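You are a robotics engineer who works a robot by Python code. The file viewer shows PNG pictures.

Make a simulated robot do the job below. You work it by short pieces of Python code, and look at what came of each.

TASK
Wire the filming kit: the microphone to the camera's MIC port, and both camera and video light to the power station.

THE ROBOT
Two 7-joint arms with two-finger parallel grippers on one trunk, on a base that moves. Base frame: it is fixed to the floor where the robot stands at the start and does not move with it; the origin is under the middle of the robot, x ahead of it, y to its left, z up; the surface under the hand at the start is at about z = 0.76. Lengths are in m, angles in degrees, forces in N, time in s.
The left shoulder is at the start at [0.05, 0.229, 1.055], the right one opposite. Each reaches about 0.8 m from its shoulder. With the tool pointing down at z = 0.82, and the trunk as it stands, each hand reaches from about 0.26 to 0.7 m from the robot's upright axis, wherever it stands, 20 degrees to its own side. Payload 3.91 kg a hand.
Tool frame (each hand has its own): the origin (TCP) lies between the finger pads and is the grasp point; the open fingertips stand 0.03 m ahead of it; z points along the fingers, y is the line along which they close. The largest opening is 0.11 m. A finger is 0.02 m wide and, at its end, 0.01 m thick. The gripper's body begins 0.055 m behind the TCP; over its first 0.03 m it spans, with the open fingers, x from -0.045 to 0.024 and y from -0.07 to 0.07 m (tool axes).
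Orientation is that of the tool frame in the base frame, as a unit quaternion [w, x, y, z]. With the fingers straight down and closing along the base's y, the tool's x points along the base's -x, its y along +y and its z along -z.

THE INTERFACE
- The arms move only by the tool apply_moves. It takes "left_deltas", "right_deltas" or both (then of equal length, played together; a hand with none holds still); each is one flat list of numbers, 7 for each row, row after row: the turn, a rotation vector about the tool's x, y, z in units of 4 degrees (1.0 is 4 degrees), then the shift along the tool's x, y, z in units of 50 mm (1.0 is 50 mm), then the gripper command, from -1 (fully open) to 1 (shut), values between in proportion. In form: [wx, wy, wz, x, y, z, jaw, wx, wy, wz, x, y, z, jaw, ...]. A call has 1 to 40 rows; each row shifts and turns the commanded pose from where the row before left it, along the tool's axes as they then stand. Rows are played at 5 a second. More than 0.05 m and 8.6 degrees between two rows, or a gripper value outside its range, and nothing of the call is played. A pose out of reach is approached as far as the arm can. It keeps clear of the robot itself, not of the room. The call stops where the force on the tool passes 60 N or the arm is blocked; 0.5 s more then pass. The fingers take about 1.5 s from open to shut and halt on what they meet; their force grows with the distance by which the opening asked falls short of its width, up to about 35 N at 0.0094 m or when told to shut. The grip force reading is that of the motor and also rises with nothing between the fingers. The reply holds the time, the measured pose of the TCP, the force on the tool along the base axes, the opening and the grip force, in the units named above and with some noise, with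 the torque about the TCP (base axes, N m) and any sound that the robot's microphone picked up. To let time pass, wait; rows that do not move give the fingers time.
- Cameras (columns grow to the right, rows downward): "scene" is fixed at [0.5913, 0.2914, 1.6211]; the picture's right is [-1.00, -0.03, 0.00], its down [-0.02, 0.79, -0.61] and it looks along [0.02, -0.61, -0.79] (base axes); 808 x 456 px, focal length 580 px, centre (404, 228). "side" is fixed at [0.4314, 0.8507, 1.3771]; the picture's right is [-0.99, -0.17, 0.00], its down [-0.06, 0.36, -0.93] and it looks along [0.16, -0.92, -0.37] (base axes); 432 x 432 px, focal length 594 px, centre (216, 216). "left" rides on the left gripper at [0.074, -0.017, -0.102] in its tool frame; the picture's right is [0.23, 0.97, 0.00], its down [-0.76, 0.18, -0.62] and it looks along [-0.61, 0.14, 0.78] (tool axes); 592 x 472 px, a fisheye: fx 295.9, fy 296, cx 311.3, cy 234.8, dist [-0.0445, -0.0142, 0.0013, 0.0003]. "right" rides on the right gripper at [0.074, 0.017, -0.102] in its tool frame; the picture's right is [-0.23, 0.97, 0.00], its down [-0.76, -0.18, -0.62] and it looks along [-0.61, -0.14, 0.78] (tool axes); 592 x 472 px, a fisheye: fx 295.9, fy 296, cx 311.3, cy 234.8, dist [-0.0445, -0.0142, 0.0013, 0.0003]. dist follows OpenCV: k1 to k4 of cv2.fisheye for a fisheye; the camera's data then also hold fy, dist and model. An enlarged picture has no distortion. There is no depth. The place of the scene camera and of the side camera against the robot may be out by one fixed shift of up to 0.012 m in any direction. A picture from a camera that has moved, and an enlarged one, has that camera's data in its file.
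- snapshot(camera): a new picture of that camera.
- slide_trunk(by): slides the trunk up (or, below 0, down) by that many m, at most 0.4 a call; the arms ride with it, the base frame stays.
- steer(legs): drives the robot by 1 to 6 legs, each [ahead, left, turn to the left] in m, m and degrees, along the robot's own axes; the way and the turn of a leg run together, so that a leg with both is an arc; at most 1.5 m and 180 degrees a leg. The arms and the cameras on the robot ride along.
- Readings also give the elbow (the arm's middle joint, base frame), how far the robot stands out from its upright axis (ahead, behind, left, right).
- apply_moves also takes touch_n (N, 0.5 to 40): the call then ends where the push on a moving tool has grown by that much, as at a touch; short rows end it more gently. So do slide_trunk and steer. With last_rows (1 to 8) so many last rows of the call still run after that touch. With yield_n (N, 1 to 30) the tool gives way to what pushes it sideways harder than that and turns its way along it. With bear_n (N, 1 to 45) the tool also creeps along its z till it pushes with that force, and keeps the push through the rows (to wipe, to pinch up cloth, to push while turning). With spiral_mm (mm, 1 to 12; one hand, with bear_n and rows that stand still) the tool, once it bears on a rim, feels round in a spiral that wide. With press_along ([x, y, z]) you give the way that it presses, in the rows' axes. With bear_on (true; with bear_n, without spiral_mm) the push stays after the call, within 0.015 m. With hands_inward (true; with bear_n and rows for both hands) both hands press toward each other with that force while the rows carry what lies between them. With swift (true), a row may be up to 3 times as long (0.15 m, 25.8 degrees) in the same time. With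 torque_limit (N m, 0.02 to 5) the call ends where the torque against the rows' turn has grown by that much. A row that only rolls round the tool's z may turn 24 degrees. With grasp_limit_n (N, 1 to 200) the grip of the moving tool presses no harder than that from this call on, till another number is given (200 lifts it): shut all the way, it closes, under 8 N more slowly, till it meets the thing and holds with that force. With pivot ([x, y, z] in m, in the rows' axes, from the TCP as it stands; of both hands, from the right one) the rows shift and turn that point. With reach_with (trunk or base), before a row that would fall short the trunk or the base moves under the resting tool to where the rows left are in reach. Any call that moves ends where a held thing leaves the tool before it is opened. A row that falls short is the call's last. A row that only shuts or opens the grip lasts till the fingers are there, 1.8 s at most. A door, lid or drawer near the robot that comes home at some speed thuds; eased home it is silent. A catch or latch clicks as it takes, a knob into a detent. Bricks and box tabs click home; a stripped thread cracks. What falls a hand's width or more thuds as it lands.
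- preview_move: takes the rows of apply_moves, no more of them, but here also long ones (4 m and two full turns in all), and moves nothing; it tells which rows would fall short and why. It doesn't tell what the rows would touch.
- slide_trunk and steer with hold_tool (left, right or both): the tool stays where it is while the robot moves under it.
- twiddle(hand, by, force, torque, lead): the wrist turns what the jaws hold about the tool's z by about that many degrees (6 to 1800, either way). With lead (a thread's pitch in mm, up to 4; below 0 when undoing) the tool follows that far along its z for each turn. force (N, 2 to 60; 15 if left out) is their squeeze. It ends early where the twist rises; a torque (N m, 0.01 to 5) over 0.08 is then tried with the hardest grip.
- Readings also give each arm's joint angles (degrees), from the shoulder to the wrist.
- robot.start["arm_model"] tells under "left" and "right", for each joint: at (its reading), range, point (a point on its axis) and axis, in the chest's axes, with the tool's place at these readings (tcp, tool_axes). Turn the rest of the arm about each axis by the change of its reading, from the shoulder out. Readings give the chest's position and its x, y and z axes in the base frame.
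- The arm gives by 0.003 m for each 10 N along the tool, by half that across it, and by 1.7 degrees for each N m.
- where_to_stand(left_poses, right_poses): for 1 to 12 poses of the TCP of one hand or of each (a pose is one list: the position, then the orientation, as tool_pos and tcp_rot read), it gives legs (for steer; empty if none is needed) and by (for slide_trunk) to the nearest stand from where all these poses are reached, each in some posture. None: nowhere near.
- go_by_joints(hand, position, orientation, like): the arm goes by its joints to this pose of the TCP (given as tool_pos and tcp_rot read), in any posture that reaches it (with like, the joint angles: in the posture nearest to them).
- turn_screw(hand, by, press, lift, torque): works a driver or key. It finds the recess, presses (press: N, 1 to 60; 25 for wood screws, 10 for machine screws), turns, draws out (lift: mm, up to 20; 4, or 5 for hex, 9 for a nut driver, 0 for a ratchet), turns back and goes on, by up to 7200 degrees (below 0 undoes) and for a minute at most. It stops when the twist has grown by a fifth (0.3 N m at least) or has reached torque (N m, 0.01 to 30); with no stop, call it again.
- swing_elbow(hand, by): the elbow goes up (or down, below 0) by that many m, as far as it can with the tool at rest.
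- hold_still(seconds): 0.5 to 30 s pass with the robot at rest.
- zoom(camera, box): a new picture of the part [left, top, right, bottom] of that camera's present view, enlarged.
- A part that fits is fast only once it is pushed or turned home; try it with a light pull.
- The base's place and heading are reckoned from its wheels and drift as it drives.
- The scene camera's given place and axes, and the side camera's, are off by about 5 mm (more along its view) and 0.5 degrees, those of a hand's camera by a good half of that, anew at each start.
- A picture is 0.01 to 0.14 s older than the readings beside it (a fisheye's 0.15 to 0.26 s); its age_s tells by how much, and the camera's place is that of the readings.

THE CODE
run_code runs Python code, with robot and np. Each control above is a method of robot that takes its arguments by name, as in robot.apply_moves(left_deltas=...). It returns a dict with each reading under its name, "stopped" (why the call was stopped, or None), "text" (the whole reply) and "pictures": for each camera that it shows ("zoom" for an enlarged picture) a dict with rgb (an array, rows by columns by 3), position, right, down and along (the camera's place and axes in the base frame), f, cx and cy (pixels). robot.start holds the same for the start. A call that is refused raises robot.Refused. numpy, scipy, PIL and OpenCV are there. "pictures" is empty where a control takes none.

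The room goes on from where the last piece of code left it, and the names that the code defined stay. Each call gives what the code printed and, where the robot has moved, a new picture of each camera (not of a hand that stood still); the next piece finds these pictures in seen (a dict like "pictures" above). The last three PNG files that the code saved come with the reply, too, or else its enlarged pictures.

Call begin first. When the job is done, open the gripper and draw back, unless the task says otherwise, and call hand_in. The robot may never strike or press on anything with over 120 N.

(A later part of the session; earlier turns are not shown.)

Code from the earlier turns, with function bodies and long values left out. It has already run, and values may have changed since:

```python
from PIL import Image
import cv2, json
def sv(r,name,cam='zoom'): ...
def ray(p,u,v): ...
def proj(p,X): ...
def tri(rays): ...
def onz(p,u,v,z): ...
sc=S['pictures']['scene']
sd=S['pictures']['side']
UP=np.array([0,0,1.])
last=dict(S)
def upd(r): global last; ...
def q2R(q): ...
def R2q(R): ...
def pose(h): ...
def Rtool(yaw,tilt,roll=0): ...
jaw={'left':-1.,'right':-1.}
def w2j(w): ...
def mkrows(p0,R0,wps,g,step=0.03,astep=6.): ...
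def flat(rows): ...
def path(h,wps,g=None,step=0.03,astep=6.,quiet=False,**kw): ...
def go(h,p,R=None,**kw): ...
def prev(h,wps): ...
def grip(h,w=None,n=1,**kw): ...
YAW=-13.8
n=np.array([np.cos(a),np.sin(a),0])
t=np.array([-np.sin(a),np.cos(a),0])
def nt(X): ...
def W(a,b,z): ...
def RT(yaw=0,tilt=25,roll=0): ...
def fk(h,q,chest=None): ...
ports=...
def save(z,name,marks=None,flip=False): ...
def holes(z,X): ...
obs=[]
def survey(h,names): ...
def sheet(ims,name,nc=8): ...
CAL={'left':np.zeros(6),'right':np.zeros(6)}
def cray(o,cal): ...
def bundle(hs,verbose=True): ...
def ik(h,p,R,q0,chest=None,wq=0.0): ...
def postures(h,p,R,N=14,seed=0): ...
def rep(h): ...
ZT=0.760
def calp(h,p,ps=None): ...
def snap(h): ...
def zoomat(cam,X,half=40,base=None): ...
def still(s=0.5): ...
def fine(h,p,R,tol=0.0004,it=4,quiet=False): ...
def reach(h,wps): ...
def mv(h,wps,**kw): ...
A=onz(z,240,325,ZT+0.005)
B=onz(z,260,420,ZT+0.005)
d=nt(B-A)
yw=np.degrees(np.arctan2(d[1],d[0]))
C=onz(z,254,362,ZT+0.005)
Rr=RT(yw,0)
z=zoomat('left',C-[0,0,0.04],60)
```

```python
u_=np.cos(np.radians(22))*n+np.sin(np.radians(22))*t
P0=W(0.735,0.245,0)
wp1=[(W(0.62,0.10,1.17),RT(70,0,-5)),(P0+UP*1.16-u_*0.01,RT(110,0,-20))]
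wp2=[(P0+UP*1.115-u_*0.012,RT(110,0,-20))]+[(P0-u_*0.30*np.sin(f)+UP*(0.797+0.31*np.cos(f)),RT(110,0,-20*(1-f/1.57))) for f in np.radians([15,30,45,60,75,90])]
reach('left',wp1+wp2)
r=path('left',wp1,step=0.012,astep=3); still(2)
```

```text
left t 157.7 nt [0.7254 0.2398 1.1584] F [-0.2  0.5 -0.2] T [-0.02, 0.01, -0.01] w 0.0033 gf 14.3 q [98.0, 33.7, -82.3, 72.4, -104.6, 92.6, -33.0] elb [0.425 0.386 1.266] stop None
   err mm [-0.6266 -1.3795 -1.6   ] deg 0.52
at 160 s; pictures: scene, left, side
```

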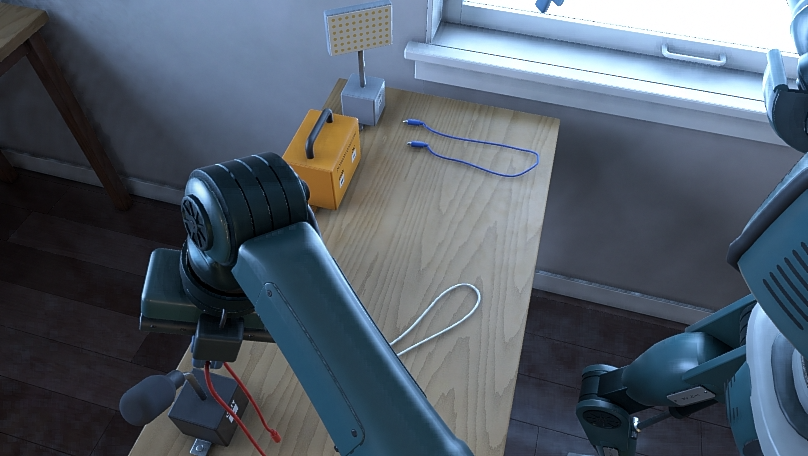

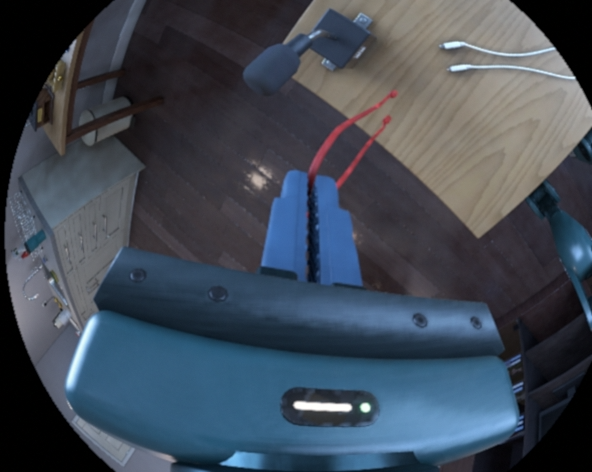

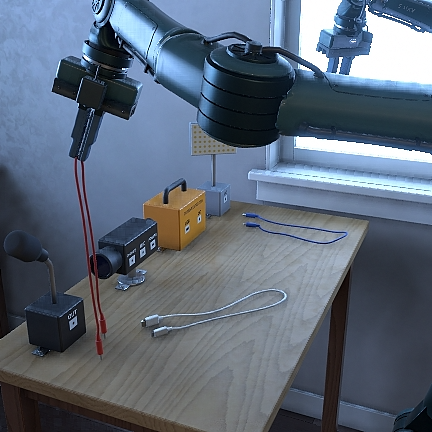

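```python
wp2=[(p-t*0.012,R) for p,R in wp2]
r=mv('left',wp2[:4],step=0.012,astep=3)
z=zoomat('side',W(0.68,0.23,0.80),80); save(z,'a.png')
r=mv('left',wp2[4:],step=0.012,astep=3)
```

```text
left t 166.2 nt [0.5375 0.1535 1.0183] F [-0.6 -0.5 -1.3] T [-0.01, -0.01, -0.01] w 0.0033 gf 14.8 q [85.2, 41.9, -87.4, 115.5, -103.0, 91.4, 2.9] elb [0.401 0.424 1.2  ] stop None
   err mm [-0.7987  0.204   2.0969] deg 0.51
left t 171.4 nt [0.4541 0.1208 0.796 ] F [ 0.5 -0.7  1.5] T [0.01, 0.01, -0.02] w 0.0033 gf 14.5 q [61.1, 35.5, -101.6, 107.8, -123.0, 71.8, 9.8] elb [0.389 0.397 1.089] stop None
   err mm [-2.6291  0.8365 -1.    ] deg 0.47
at 171 s; pictures: scene, left, side, a.png
```

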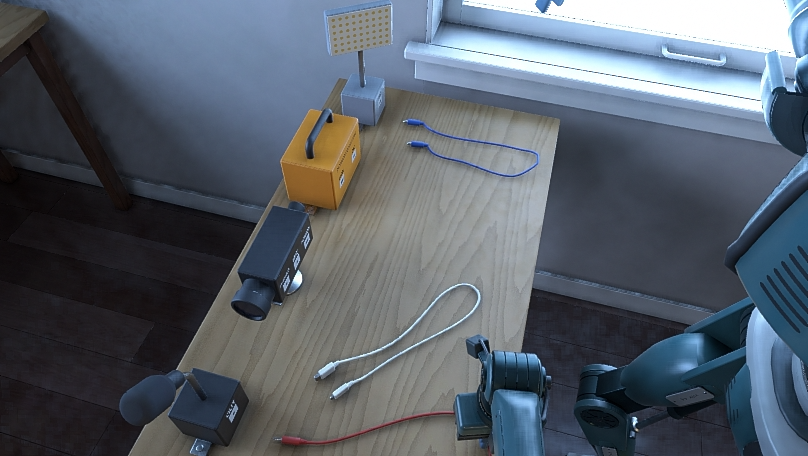

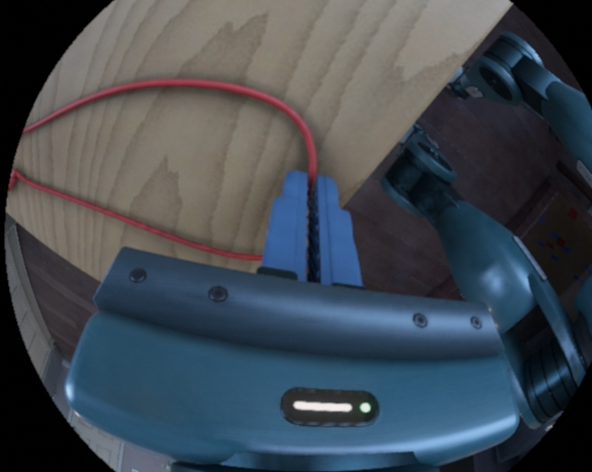

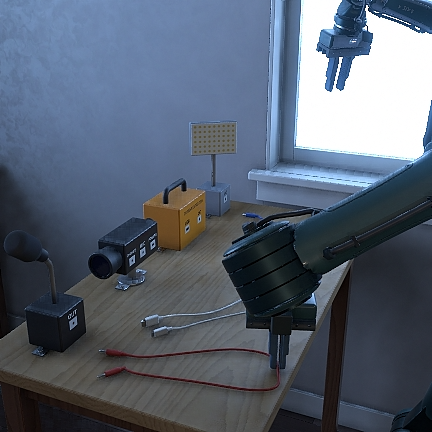

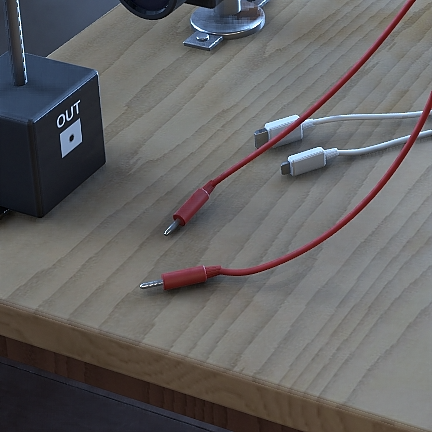

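```python
pl_a=snap('left')
r=go('left',pose('left')[0]+u_*0.012-UP*0.003)
r=grip('left',0.02,n=3)
r=mv('left',[(pose('left')[0]+UP*0.1,RT(110,0)),(W(0.46,0.15,1.13),RT(60,0))])
r=upd(robot.slide_trunk(by=-0.17)); rep('left'); rep('right'); print(last['chest position'])
```

```text
left t 173.0 nt [0.4679 0.1263 0.7942] F [0.1 0.  0.3] T [0.04, -0.02, 0.02] w 0.0033 gf 14.3 q [61.4, 35.6, -101.2, 105.4, -121.8, 71.0, 7.4] elb [0.386 0.394 1.09 ] stop None
   err mm [2.8227 0.3885 1.2   ] deg 0.0
left t 174.0 nt [0.4681 0.1264 0.7944] F [-0.   0.5 -0.4] T [0.04, -0.03, 0.01] w 0.0205 gf 0.0 q [61.4, 35.6, -101.0, 105.2, -121.2, 70.9, 6.9] elb [0.387 0.398 1.088] stop None
left t 177.1 nt [0.461  0.1481 1.1292] F [-0.8 -0.3  0.1] T [-0.01, -0.03, -0.04] w 0.0205 gf 0.1 q [96.6, 43.9, -77.0, 122.9, -76.5, 102.2, -39.7] elb [0.395 0.432 1.251] stop None
   err mm [ 0.4982 -2.0448 -0.8   ] deg 0.47
left t 179.6 nt [0.46   0.1475 0.9593] F [ 0.7 -0.4  0.6] T [0.02, -0.01, -0.02] w 0.0205 gf 0.1 q [96.8, 44.0, -77.3, 123.0, -76.4, 102.0, -39.6] elb [0.397 0.431 1.081] stop None
right t 179.6 nt [ 0.5022 -0.4     1.0033] F [ 0.9  0.3 -1.3] T [0.02, -0.03, 0.0] w 0.0206 gf 0.2 q [123.5, 79.1, -100.5, 115.1, -89.4, 104.4, -105.7] elb [ 0.232 -0.531  1.088] stop None
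[0.1084, -0.0253, 1.0508]
at 180 s; pictures: scene, right, left, side
```

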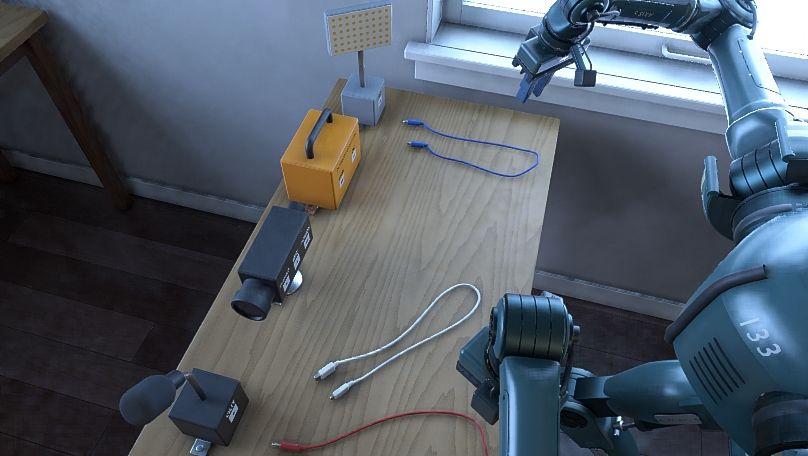

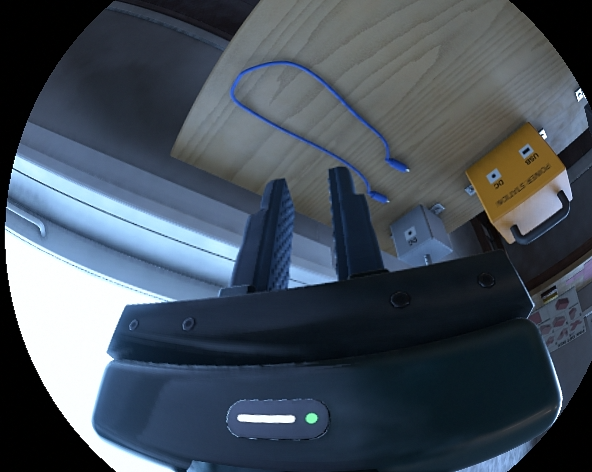

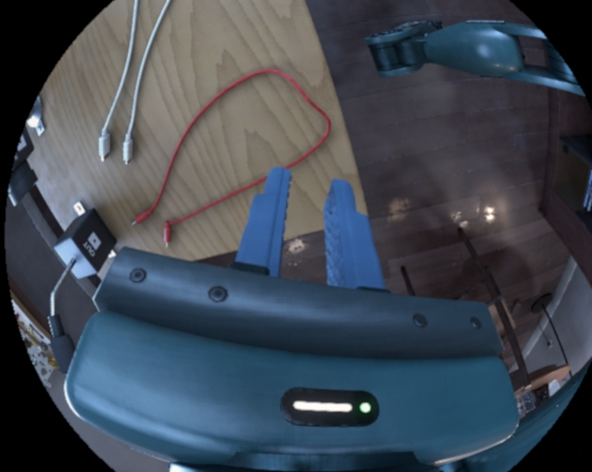

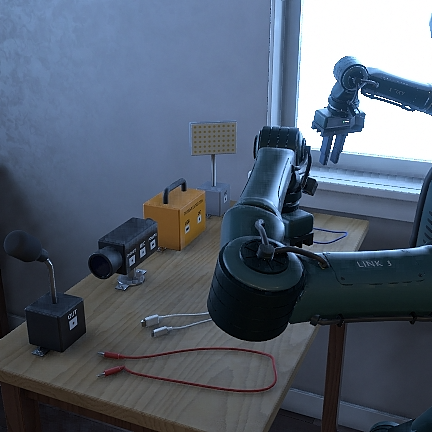

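```python
pl=snap('left')
print('wheel',nt(onz(pl,368,40,0.1)),nt(onz(pl,378,75,0.1)),nt(onz(sc,548,410,0.1)))
def tcp_for(G,R,off=0.0245,xo=0.0): return G-R@np.array([xo,0,off])
c0=np.array(last['chest position'])
for dn,dt,dz in [(0,0,0),(0.06,0,0),(0.06,-0.06,0),(0.09,-0.06,0),(0.06,-0.12,0)]:
    ch=c0+dn*n+dt*t+dz*UP
    for k,tl in (('lightDC',30),('DC',20)):
        R=RT(0,tl); p=tcp_for(ports[k]-n*0.014,R)
        q,e,m=ik('right',p,R,np.array([100,56,-91,80,-98,70,-128.]),ch,wq=1.0); print((dn,dt),k,q.round(),round(e,1),round(m),nt(fk('right',q,ch)[2][3]).round(3))
R=RT(0,30); p=tcp_for(ports['lightDC']-n*0.014,R)
print(robot.where_to_stand(right_poses=[[float(x) for x in list(p)+R2q(R)]])['text'])
```

```text
wheel [0.2689 0.1254 0.1   ] [0.2684 0.2516 0.1   ] [ 0.2844 -0.2224  0.1   ]
(0, 0) lightDC [  88.   50. -103.   48.  -90.   45. -172.] 37.2 0 [ 0.38  -0.449  1.038]
(0, 0) DC [  87.   34.  -93.   45.  -93.   65. -167.] 0.0 5 [ 0.432 -0.382  1.034]
(0.06, 0) lightDC [  90.   61. -104.   62.  -90.   47. -172.] 18.5 0 [ 0.394 -0.487  1.046]
(0.06, 0) DC [  89.   48.  -96.   71.  -97.   65. -154.] 0.0 18 [ 0.447 -0.442  1.043]
(0.06, -0.06) lightDC [  85.   59.  -95.   67.  -94.   51. -169.] 0.0 3 [ 0.4   -0.542  1.035]
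(0.06, -0.06) DC [  89.   43.  -97.   74. -100.   66. -145.] 0.0 27 [ 0.465 -0.482  1.045]
(0.09, -0.06) lightDC [  87.   65.  -97.   76.  -96.   51. -165.] 0.0 7 [ 0.403 -0.559  1.04 ]
(0.09, -0.06) DC [  89.   48.  -97.   84. -102.   67. -140.] 0.0 32 [ 0.477 -0.502  1.045]
(0.06, -0.12) lightDC [  88.   57.  -99.   75. -100.   51. -156.] 0.0 16 [ 0.411 -0.595  1.042]
(0.06, -0.12) DC [  89.   36.  -97.   75. -102.   67. -137.] 0.0 35 [ 0.485 -0.514  1.045]
legs: [[0.075, -0.15, 0.0]]
by: 0.0
at 180 s; pictures: scene, side
```

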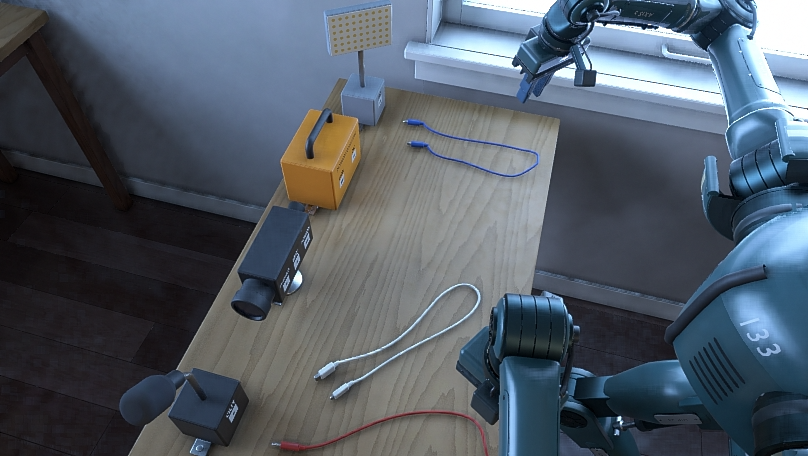

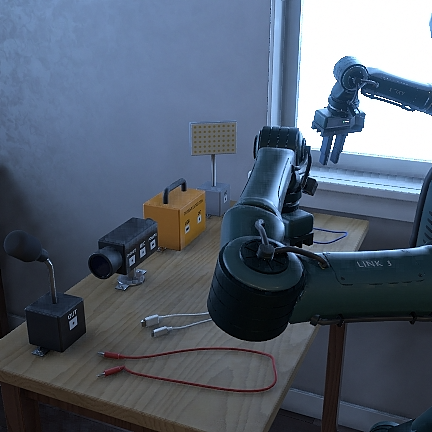

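```python
r=mv('left',[(W(0.48,0.25,1.0),RT(10,10))])
r=mv('right',[(W(0.60,-0.24,1.10),RT(0,45))]); still()
q0=np.array(last['right_joint angles']); p,R=pose('right')
g_=q0.copy(); g_[4]+=180; g_[5]*=-1; g_[6]+=180
q1,e,m=ik('right',p,R,g_); print(q0,q1,e,m)
for s in np.linspace(0,1,9):
    a_,B_,pts=fk('right',q0+(q1-q0)*s); print(nt(a_),nt(pts[3]),nt(a_+B_@[0.074,0.017,-0.1]))
```

```text
left t 181.9 nt [0.4815 0.2513 0.9991] F [-0.7 -0.6  0.6] T [0.0, 0.0, 0.02] w 0.0205 gf 0.0 q [101.0, 62.2, -73.8, 124.2, -80.1, 105.2, -107.5] elb [0.316 0.496 1.088] stop None
   err mm [ 1.7222  0.9125 -0.9   ] deg 0.44
right t 184.1 nt [ 0.599  -0.2401  1.1011] F [ 0.7 -0.4 -0.2] T [-0.04, 0.01, -0.02] w 0.0206 gf 0.1 q [123.7, 59.2, -92.9, 116.8, -101.0, 81.7, -121.2] elb [ 0.309 -0.482  1.147] stop None
   err mm [-1.0325  0.1923  1.1   ] deg 0.14
[ 123.7   59.4  -92.9  117.  -101.1   81.6 -121.3] [123.7589  59.4634 -92.8534 116.8658  79.0257 -81.6387  58.5176] 5.556911702413289e-07 27.134239394076957
[ 0.5986 -0.2397  1.1001] [ 0.3104 -0.4831  1.1475] [ 0.4755 -0.2229  1.1183]
[ 0.5677 -0.1486  1.1039] [ 0.3103 -0.4832  1.1475] [ 0.4534 -0.153   1.1557]
[ 0.5348 -0.0837  1.1528] [ 0.3103 -0.4832  1.1475] [ 0.4472 -0.1235  1.2334]
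[ 0.5266 -0.0609  1.2249] [ 0.3102 -0.4832  1.1475] [ 0.4786 -0.146   1.3039]
[ 0.5528 -0.0796  1.2842] [ 0.3102 -0.4832  1.1475] [ 0.5342 -0.1986  1.3198]
[ 0.6007 -0.1248  1.2991] [ 0.3101 -0.4833  1.1475] [ 0.5757 -0.2449  1.2726]
[ 0.6411 -0.1754  1.2593] [ 0.3101 -0.4833  1.1475] [ 0.5738 -0.2611  1.1969]
[ 0.6449 -0.2154  1.1815] [ 0.3101 -0.4833  1.1475] [ 0.5315 -0.2482  1.1386]
[ 0.5987 -0.2404  1.1008] [ 0.31   -0.4833  1.1475] [ 0.4757 -0.2236  1.1191]
at 185 s; pictures: scene, right, left, side
```

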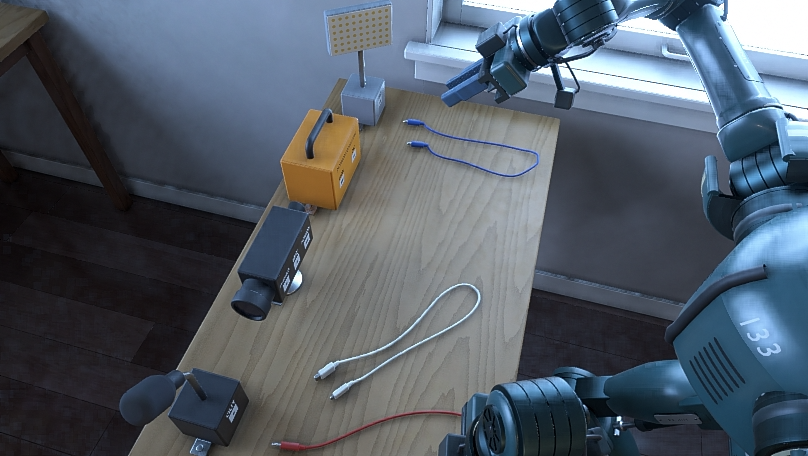

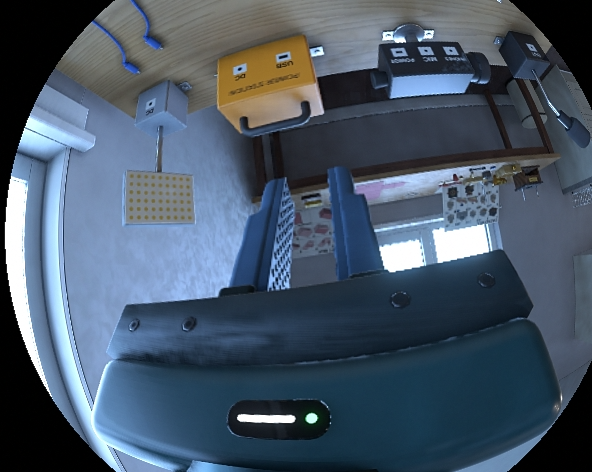

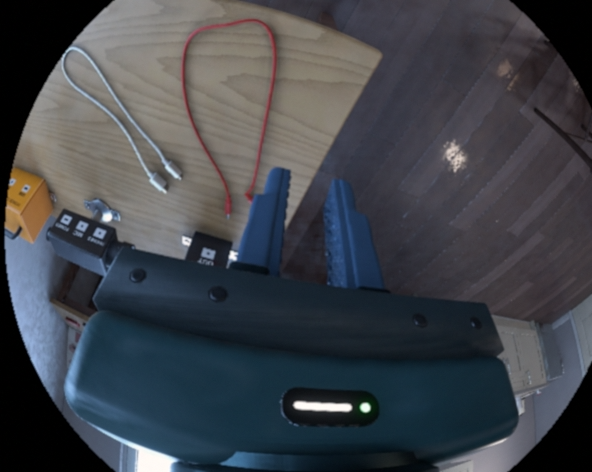

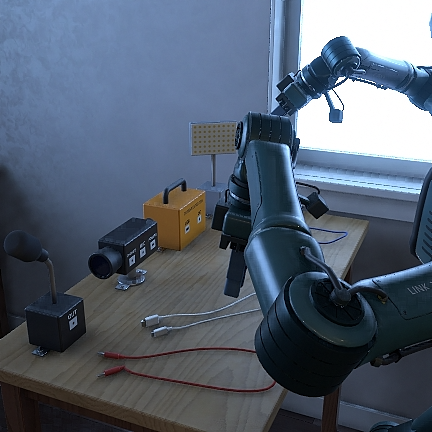

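```python
pan_a=snap('right')
r=upd(robot.go_by_joints(hand='right',position=[float(x) for x in p],orientation=[float(x) for x in R2q(R)],like=[float(x) for x in q1])); rep('right')
r=upd(robot.steer(legs=[[0.09,-0.03,0]])); print(r['text'])
r=mv('right',[(W(0.66,-0.40,0.95),RT(-10,35))]); still()
pan_b=snap('right')
```

```text
right t 189.1 nt [ 0.5991 -0.2397  1.0995] F [ 0.3 -0.1  0.1] T [0.0, 0.03, 0.03] w 0.0206 gf 0.0 q [121.1, 59.3, -89.6, 116.7, 78.3, -83.1, 58.4] elb [ 0.311 -0.483  1.139] stop None
t: 190.5
left_tool_pos: [0.6059, 0.0796, 1.0001]
left_tcp_rot: [0.085, 0.033, 0.996, -0.004]
left_wrist_force: [0.1, 0.2, 0.4]
left_torque: [-0.01, -0.01, -0.01]
left_grip_width: 0.0205
left_gripper_force: 0.0
left_joint angles: [101.2, 62.1, -73.7, 124.2, -79.9, 105.5, -107.3]
left_elbow: [0.5042, 0.3554, 1.0858]
right_tool_pos: [0.6032, -0.4255, 1.1002]
right_tcp_rot: [0.38, 0.109, 0.917, -0.045]
right_wrist_force: [-0.2, -0.5, -0.7]
right_torque: [0.04, -0.01, -0.03]
right_grip_width: 0.0206
right_gripper_force: 0.0
right_joint angles: [121.2, 59.3, -89.6, 116.7, 78.3, -83.1, 58.2]
right_elbow: [0.2684, -0.595, 1.1412]
trunk travel left (down, up): [-0.269, 0.234]
robot x, y, heading: [0.1878, -0.0755, -13.5]
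stands out: [0.515, 0.295, 0.559, 0.547]
chest position: [0.1864, -0.0753, 1.0503]
chest axes: [[0.9728, -0.2317, -0.0003], [0.2317, 0.9728, 0.0002], [0.0002, -0.0002, 1.0]]
right t 192.4 nt [ 0.6601 -0.4009  0.9512] F [-0.4 -0.2 -1. ] T [0.01, 0.02, -0.02] w 0.0206 gf 0.1 q [106.4, 82.1, -96.1, 121.9, 69.9, -75.1, 52.5] elb [ 0.314 -0.561  1.063] stop None
   err mm [-0.1352 -0.9142  1.2   ] deg 0.1
at 193 s; pictures: scene, right, left, side
```

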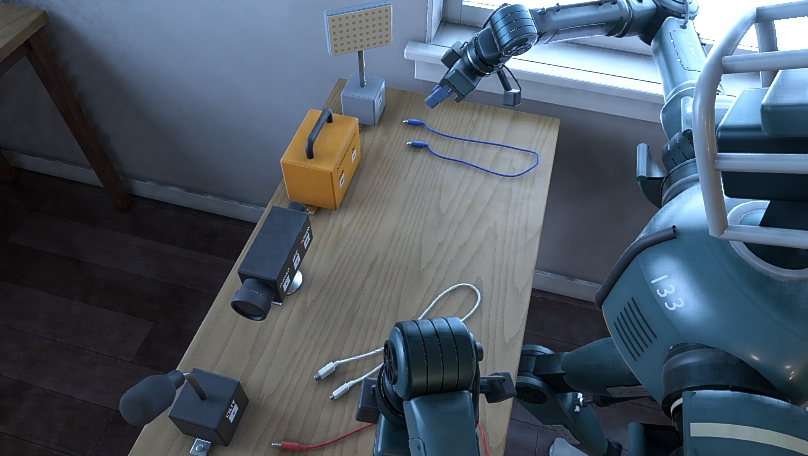

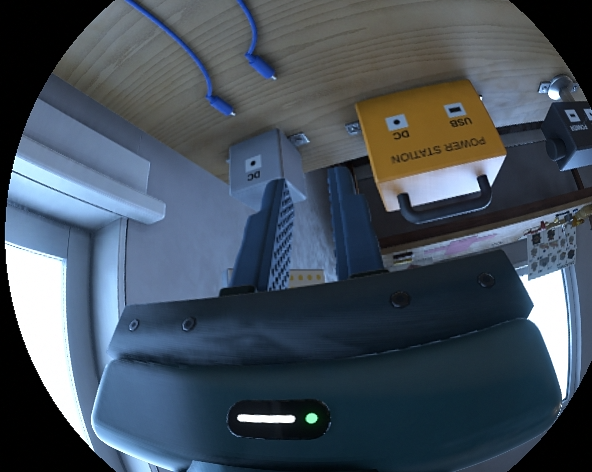

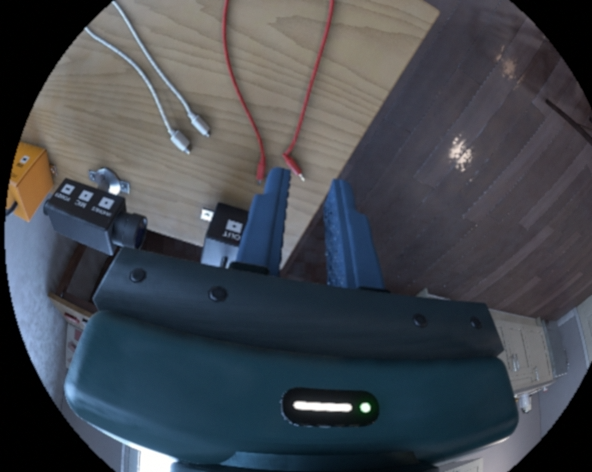

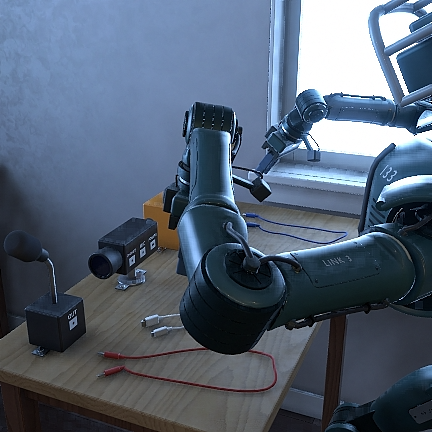

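```python
for nm,a_,b_,c_ in [('bottom right',(124,170),(392,42),(236,153)),('bottom left',(194,174),(330,55),(191,155)),('top right',(122,225),(391,2),(237,122)),('top left',(196,223),(324,12),(190,124))]:
    X,e=tri([ray(pan_a,*a_),ray(sc,*b_),ray(sd,*c_)]); print(nm,nt(X),e)
old_ports=dict(ports); nold=len(obs)
for o in obs:
    if not o['k'].endswith('_0'): o['k']+='_0'
for k in list(old_ports): ports[k+'_0']=old_ports[k].copy()
crops=[]
def survey(h,names):
    still(); base=robot.snapshot(camera=h)['pictures'][h]
    for k in names:
        u,v=proj(base,ports[k])
        if not(60<u<530 and 30<v<265): continue
        z=robot.zoom(camera=h,box=[int(u-40),int(max(v-40,0)),int(u+40),int(max(v-40,0))+80])['pictures']['zoom']; uv=holes(z,ports[k])
        if uv is None: continue
        obs.append(dict(h=h,k=k,z={a:b for a,b in z.items() if a!='rgb'},uv=uv,pose=pose(h)))
        im=z['rgb'].copy(); cv2.drawMarker(im,(int(uv[0]),int(uv[1])),(255,255,0),cv2.MARKER_CROSS,10,1)
        im=cv2.copyMakeBorder(im,70,70,70,70,cv2.BORDER_CONSTANT)[int(uv[1]):int(uv[1])+140,int(uv[0]):int(uv[0])+140].copy()
        cv2.putText(im,f'{len(obs)-1}{k}',(2,12),0,0.45,(0,255,0),1); crops.append(im)
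RN=['MIC','POWER','USB','DC','lightDC']
grip('right',0.09)
survey('right',RN)
for p,R in [(W(0.71,-0.44,0.87),RT(-25,30)),(W(0.72,-0.50,0.86),RT(-5,30)),(W(0.72,-0.47,0.90),RT(-5,12)),(W(0.72,-0.36,0.86),RT(15,30)),(W(0.73,-0.31,0.86),RT(-5,25)),(W(0.72,-0.28,0.91),RT(-20,8)),(W(0.71,-0.20,0.88),RT(-10,28)),(W(0.72,-0.11,0.88),RT(0,25)),(W(0.72,-0.14,0.92),RT(20,10))]:
    r=mv('right',[(p,R)],quiet=True); print(r['stopped'],(pose('right')[0]-p)*1000,nt(last['right_elbow']))
    if r['stopped']: break
    survey('right',RN)
sheet(crops,'a.png')
```

```text
bottom right [ 0.7949 -0.543   0.9331] [0.0043 0.0039 0.0059]
bottom left [ 0.898  -0.4672  0.9343] [0.0046 0.0037 0.0065]
top right [ 0.7958 -0.5467  1.0192] [0.0036 0.0051 0.005 ]
top left [ 0.9042 -0.4746  1.019 ] [0.004  0.0015 0.0048]
right t 194.1 nt [ 0.6602 -0.4008  0.9516] F [0.2 0.4 1.1] T [0.01, -0.01, -0.03] w 0.0896 gf 0.1 q [106.5, 82.0, -96.0, 121.9, 70.0, -75.2, 52.5] elb [ 0.314 -0.561  1.063] stop None
None [-0.9506  0.7578 -1.4   ] [ 0.3624 -0.5452  1.064 ]
None [ 1.15   -0.6888 -0.1   ] [ 0.335  -0.5583  1.0556]
None [-1.106   0.1772 -0.1   ] [ 0.3886 -0.5363  1.0808]
None [0.9554 0.2524 1.    ] [ 0.3757 -0.5399  1.0595]
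None [-0.9827 -1.3189 -0.7   ] [ 0.4314 -0.5123  1.0662]
None [0.6727 0.2617 1.4   ] [ 0.4735 -0.4699  1.0831]
None [-0.8986  1.6856  0.1   ] [ 0.4889 -0.4524  1.0746]
None [-0.978   0.7689 -1.2   ] [ 0.53   -0.3886  1.076 ]
None [-0.622  -1.1971 -0.9   ] [ 0.5241 -0.4003  1.088 ]
at 212 s; pictures: scene, right, side, a.png
```

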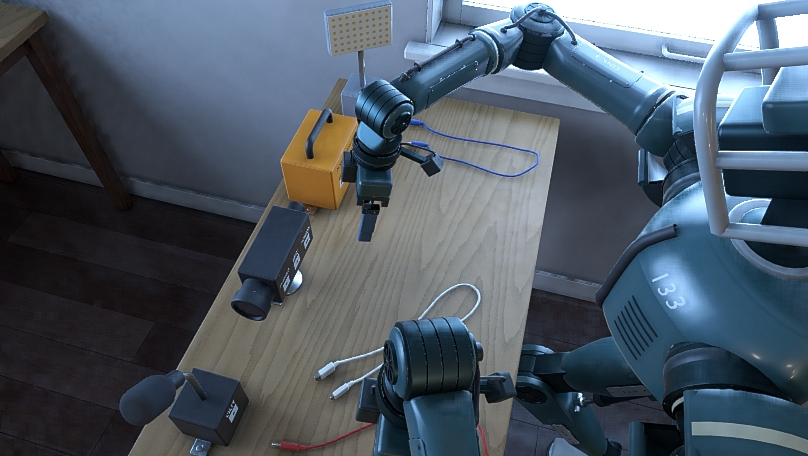

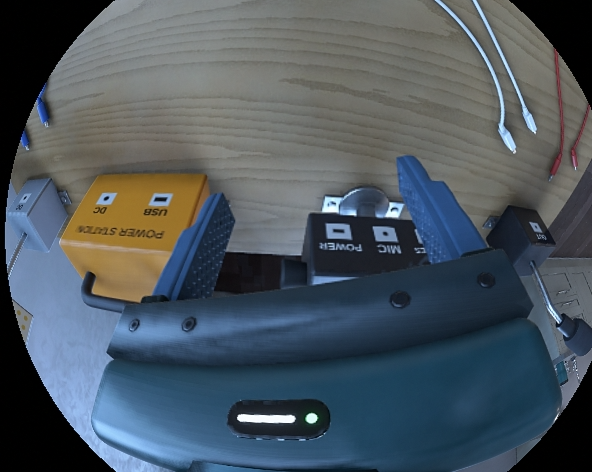

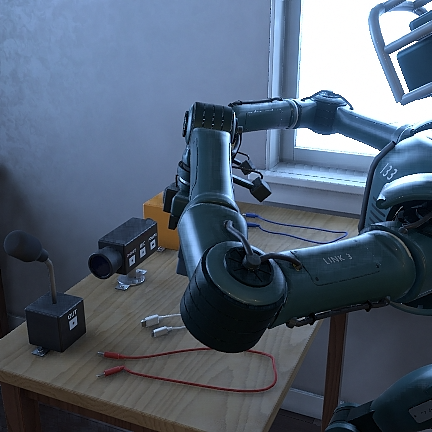

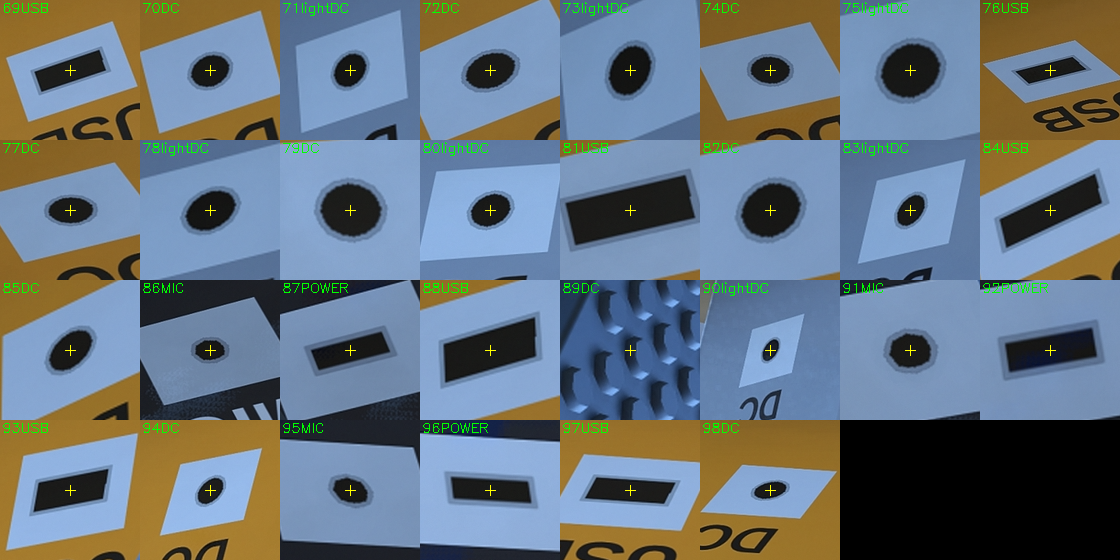

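```python
obs[89]['bad']=True
cb,PB=bundle(['left','right'])
r=mv('right',[(W(0.73,-0.26,0.90),RT(0,30)),(W(0.755,-0.27,0.835),RT(0,38))]); still()
z=zoomat('right',PB['USB'],30); save(z,'a.png',flip=True)
im=(np.clip(z['rgb'].astype(float)/70,0,1)**0.8*255).astype(np.uint8); Image.fromarray(im[::-1,::-1]).save('b.png')
```

```text
res mm [0.6 0.9 0.8 1.2 0.7 0.9 1.1 1.3 0.6 0.5 0.5 0.7 0.5 0.2 1.  0.  0.1 0.1 0.1 0.5 0.2 0.2 0.3 0.1 0.5 0.7 0.3 0.3 0.4 0.3 0.5 0.6 0.7 0.9 1.2 1.2 1.4 1.9 1.8
 1.3 0.5 0.9 1.  0.3 0.3 0.3 0.7 1.3 0.7 0.1 1.3 0.4 0.8 0.5 0.5 0.5 0.4 0.5 1.  0.8 0.6 0.3 0.4 0.1 0.2 0.5 1.2 1.2 0.3 0.8 0.4 0.3 0.5 0.8 0.9 0.6 0.5 0.7
 0.5 0.5 0.3 0.4 0.3 0.7 0.6 0.5 0.5 1.1 1.3 1.  1.  0.5 0.5 0.4 0.4 0.8 0.9]
left [ 1.8396  1.2094 -2.8926] [ 0.0332 -0.1951  0.1368] sd [0.4724 0.586  0.5801]
right [ 0.2757  0.7653 -0.0851] [ 0.3453 -0.1066 -0.3555] sd [0.5566 0.4996 0.5397]
DC [ 0.8153 -0.3407  0.8054] [0.45   0.4101 0.5489]
DC_0 [ 0.8152 -0.3418  0.805 ] [0.5362 0.4993 0.5842]
MIC [ 0.8143 -0.0558  0.835 ] [1.3785 0.4747 1.0942]
MIC_0 [ 0.8139 -0.056   0.8344] [0.4158 0.3779 0.5486]
PHONES_0 [ 0.8141 -0.012   0.8346] [0.43   0.3749 0.5518]
POWER [ 0.8146 -0.0996  0.8349] [1.3368 0.4783 1.126 ]
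POWER_0 [ 0.8139 -0.1     0.8344] [0.4003 0.3742 0.52  ]
USB [ 0.8147 -0.2704  0.8059] [0.4493 0.4238 0.5693]
USB_0 [ 0.8148 -0.2714  0.8049] [0.5222 0.42   0.5539]
lightDC [ 0.8151 -0.5157  0.8032] [0.6568 0.6613 0.6735]
lightDC_0 [ 0.816  -0.5175  0.8022] [1.1596 1.5176 1.1226]
micOUT_0 [0.8144 0.1935 0.8024] [0.7698 0.4223 0.6515]
right t 214.2 nt [ 0.7554 -0.2685  0.8358] F [-0.1 -0.6 -0.5] T [-0.01, 0.0, 0.0] w 0.0896 gf 0.1 q [89.2, 54.0, -100.4, 107.4, 51.5, -60.4, 66.3] elb [ 0.45  -0.494  1.039] stop None
   err mm [0.7977 1.399  0.8   ] deg 0.35
at 215 s; pictures: scene, right, side, a.png, b.png
```

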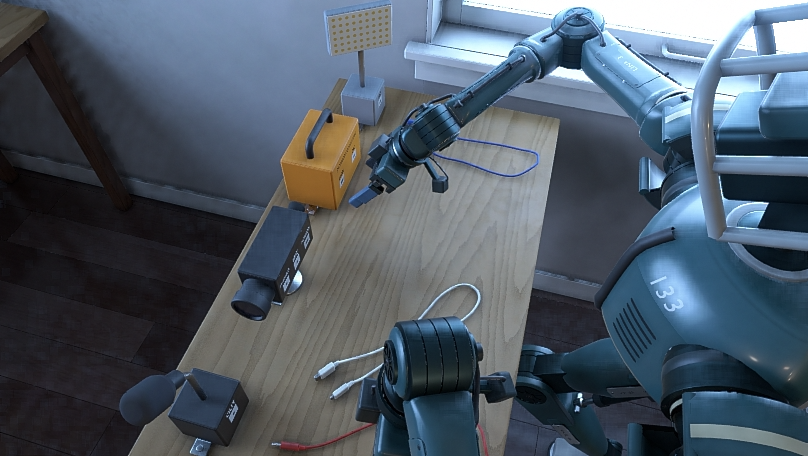

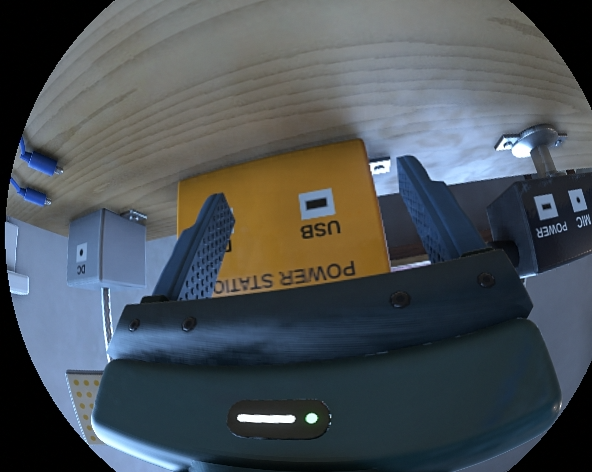

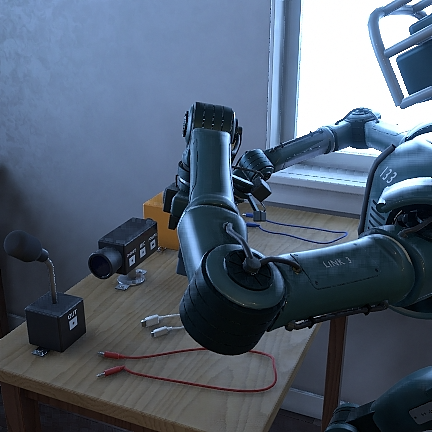

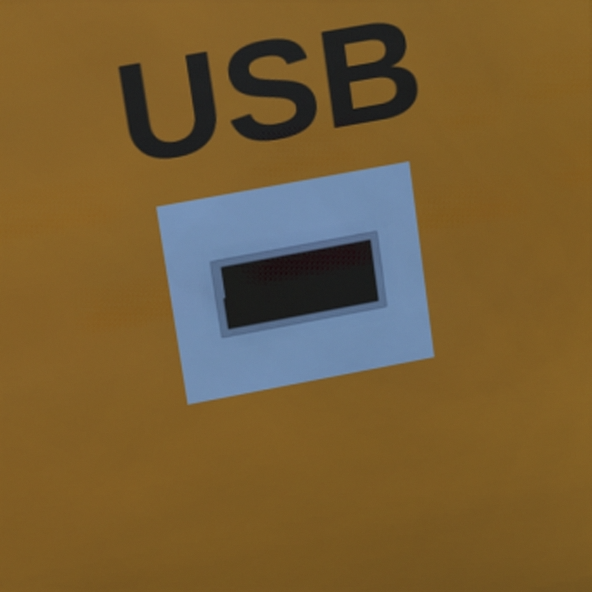

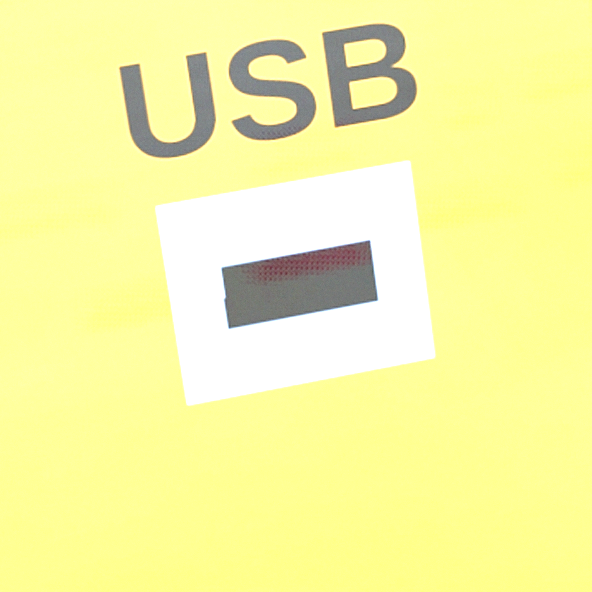

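```python
CAL.update(cb); ports.update(PB); ports['micOUT']=PB['micOUT_0']+t*0.0003+UP*0.0005
r=mv('left',[(W(0.42,0.40,0.98),RT(20,5))])
r=mv('right',[(W(0.72,-0.28,0.88),RT(0,30)),(W(0.71,-0.48,0.85),RT(0,25))]); still()
z1=zoomat('right',W(0.735,-0.485,0.766),75); save(z1,'a.png',[W(0.735,-0.485,0.766)])
```

```text
left t 216.8 nt [0.4179 0.4003 0.9795] F [ 0.7 -0.1  0.3] T [0.02, -0.01, -0.01] w 0.0205 gf 0.1 q [98.2, 111.7, -67.6, 133.8, -74.1, 109.8, -136.2] elb [0.149 0.496 1.041] stop None
   err mm [-1.9898  0.8303 -0.5   ] deg 0.14
right t 219.0 nt [ 0.7115 -0.4795  0.8499] F [-0.3 -0.5  0.7] T [-0.01, 0.03, -0.01] w 0.0896 gf 0.0 q [88.8, 77.2, -93.4, 95.2, 80.6, -61.8, 20.8] elb [ 0.339 -0.558  1.046] stop None
   err mm [ 1.5907  0.1032 -0.1   ] deg 0.2
at 219 s; pictures: scene, right, left, side, a.png
```

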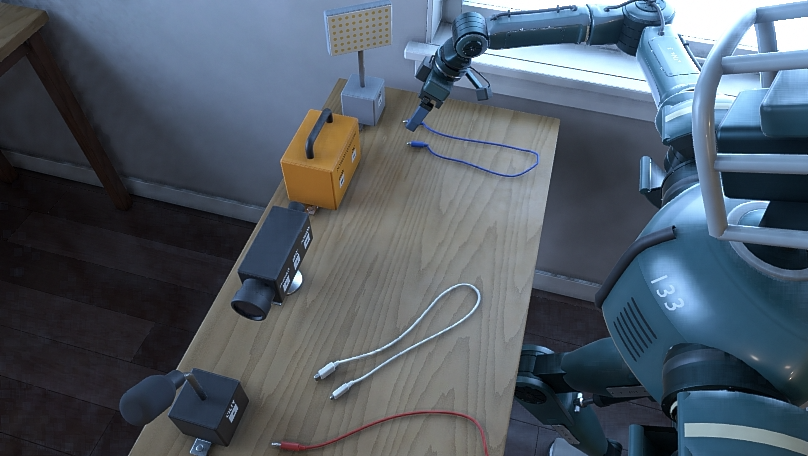

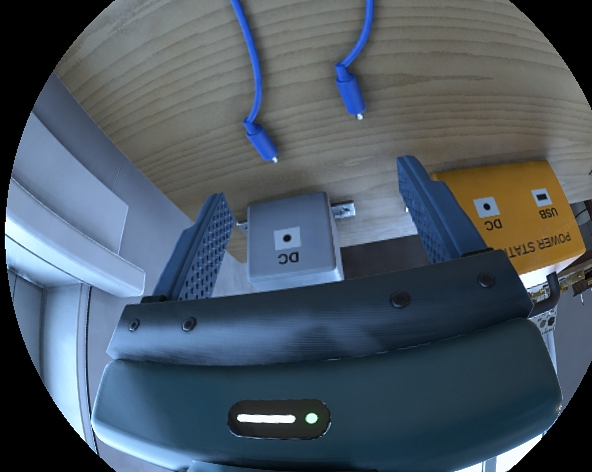

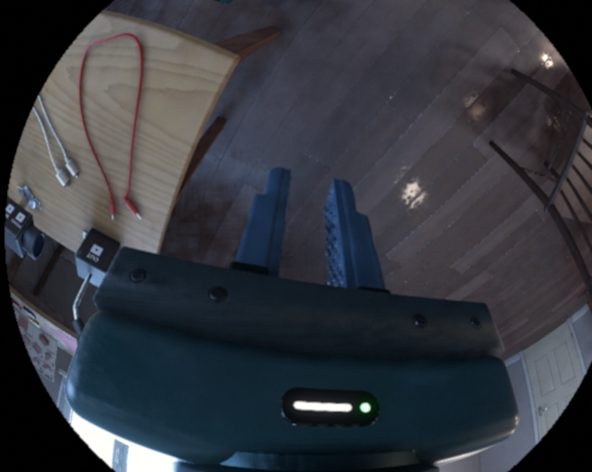

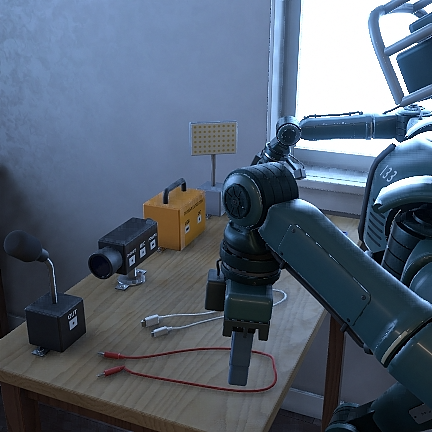

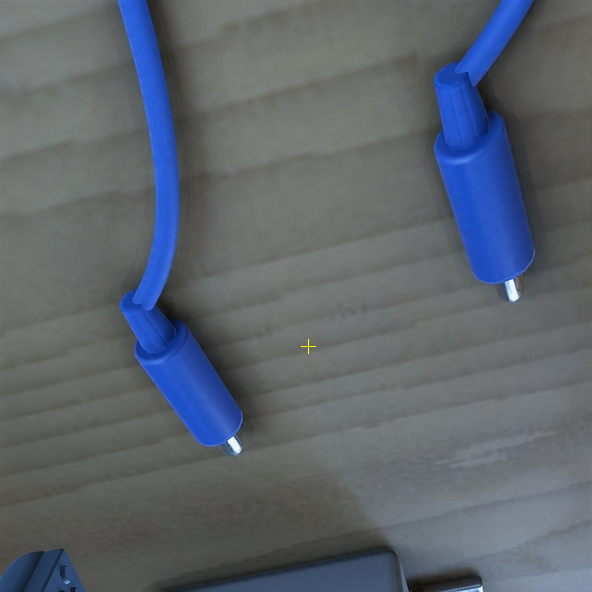

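```python
def projN(p,X):
    d=X-np.array(p['position']); x,y,z=d@np.array(p['right']),d@np.array(p['down']),d@np.array(p['along'])
    if p.get('dist') is not None and np.any(np.array(p['dist'])!=0):
        k=p['dist']; r=np.hypot(x,y); th=np.arctan2(r,z); td=th*(1+k[0]*th**2+k[1]*th**4+k[2]*th**6+k[3]*th**8)
        return p['cx']+p['f']*td*x/r,p['cy']+p.get('fy',p['f'])*td*y/r
    return p['cx']+p['f']*x/z,p['cy']+p.get('fy',p['f'])*y/z
def plane(p,c,eu,ev,half=0.03,px=500,label='',grid=0.01,gain=1.0):
    # picture of the plane through c; eu to the right, ev up; ticks in mm from c
    s=(np.arange(px)+0.5-px/2)/px*2*half; U,V=np.meshgrid(s,-s)
    X=c+U[...,None]*eu+V[...,None]*ev; u,v=projN(p,X)
    im=cv2.remap(p['rgb'],(u-0.5).astype(np.float32),(v-0.5).astype(np.float32),cv2.INTER_CUBIC)
    im=np.clip(im*float(gain),0,255).astype(np.uint8); ov=im.copy()
    for k in range(-int(half/grid),int(half/grid)+1):
        q=int(round(px/2+k*grid/half*px/2)); col=(255,255,0) if k==0 else (255,255,255)
        cv2.line(ov,(q,0),(q,px),col,1); cv2.line(ov,(0,q),(px,q),col,1)
    im=cv2.addWeighted(im,0.7,ov,0.3,0)
    for k in range(-int(half/grid),int(half/grid)+1):
        q=int(round(px/2+k*grid/half*px/2))
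        cv2.putText(im,f'{k*grid*1000:.0f}',(q+2,px-4),0,0.35,(255,255,0),1); cv2.putText(im,f'{-k*grid*1000:.0f}',(2,q-2),0,0.35,(255,255,0),1)
    cv2.putText(im,label,(30,14),0,0.45,(0,255,0),1); return im
def dirv(yaw): y=np.radians(YAW+yaw); return np.array([np.cos(y),np.sin(y),0])
def top(p,c,yaw=0,**k): return plane(p,c,dirv(yaw-90),dirv(yaw),**k)
r=mv('left',[(W(0.36,0.44,0.90),RT(25,0))])
r=mv('right',[(W(0.755,-0.485,0.86),RT(0,8))]); still()
z2=zoomat('right',W(0.735,-0.485,0.766),85)
c1=W(0.74,-0.515,0.766); c2=W(0.715,-0.455,0.766)
sheet([top(z1,c1),top(z2,c1),top(z1,c2),top(z2,c2)],'a.png',2)
```

```text
left t 220.7 nt [0.362  0.4391 0.9019] F [0.1 0.1 0.3] T [0.0, 0.01, 0.0] w 0.0205 gf 0.0 q [86.7, 129.9, -78.4, 135.4, -82.1, 94.8, -149.5] elb [0.059 0.451 1.062] stop None
   err mm [ 1.7369 -1.327   1.9   ] deg 0.21
right t 221.9 nt [ 0.7554 -0.4863  0.8599] F [ 0.3 -0.3  0. ] T [0.0, 0.02, -0.03] w 0.0896 gf 0.1 q [94.4, 59.1, -97.6, 68.1, 92.2, -79.4, 9.3] elb [ 0.43  -0.513  1.062] stop None
   err mm [ 0.0823 -1.4071 -0.1   ] deg 0.15
at 222 s; pictures: scene, right, left, side, a.png
```

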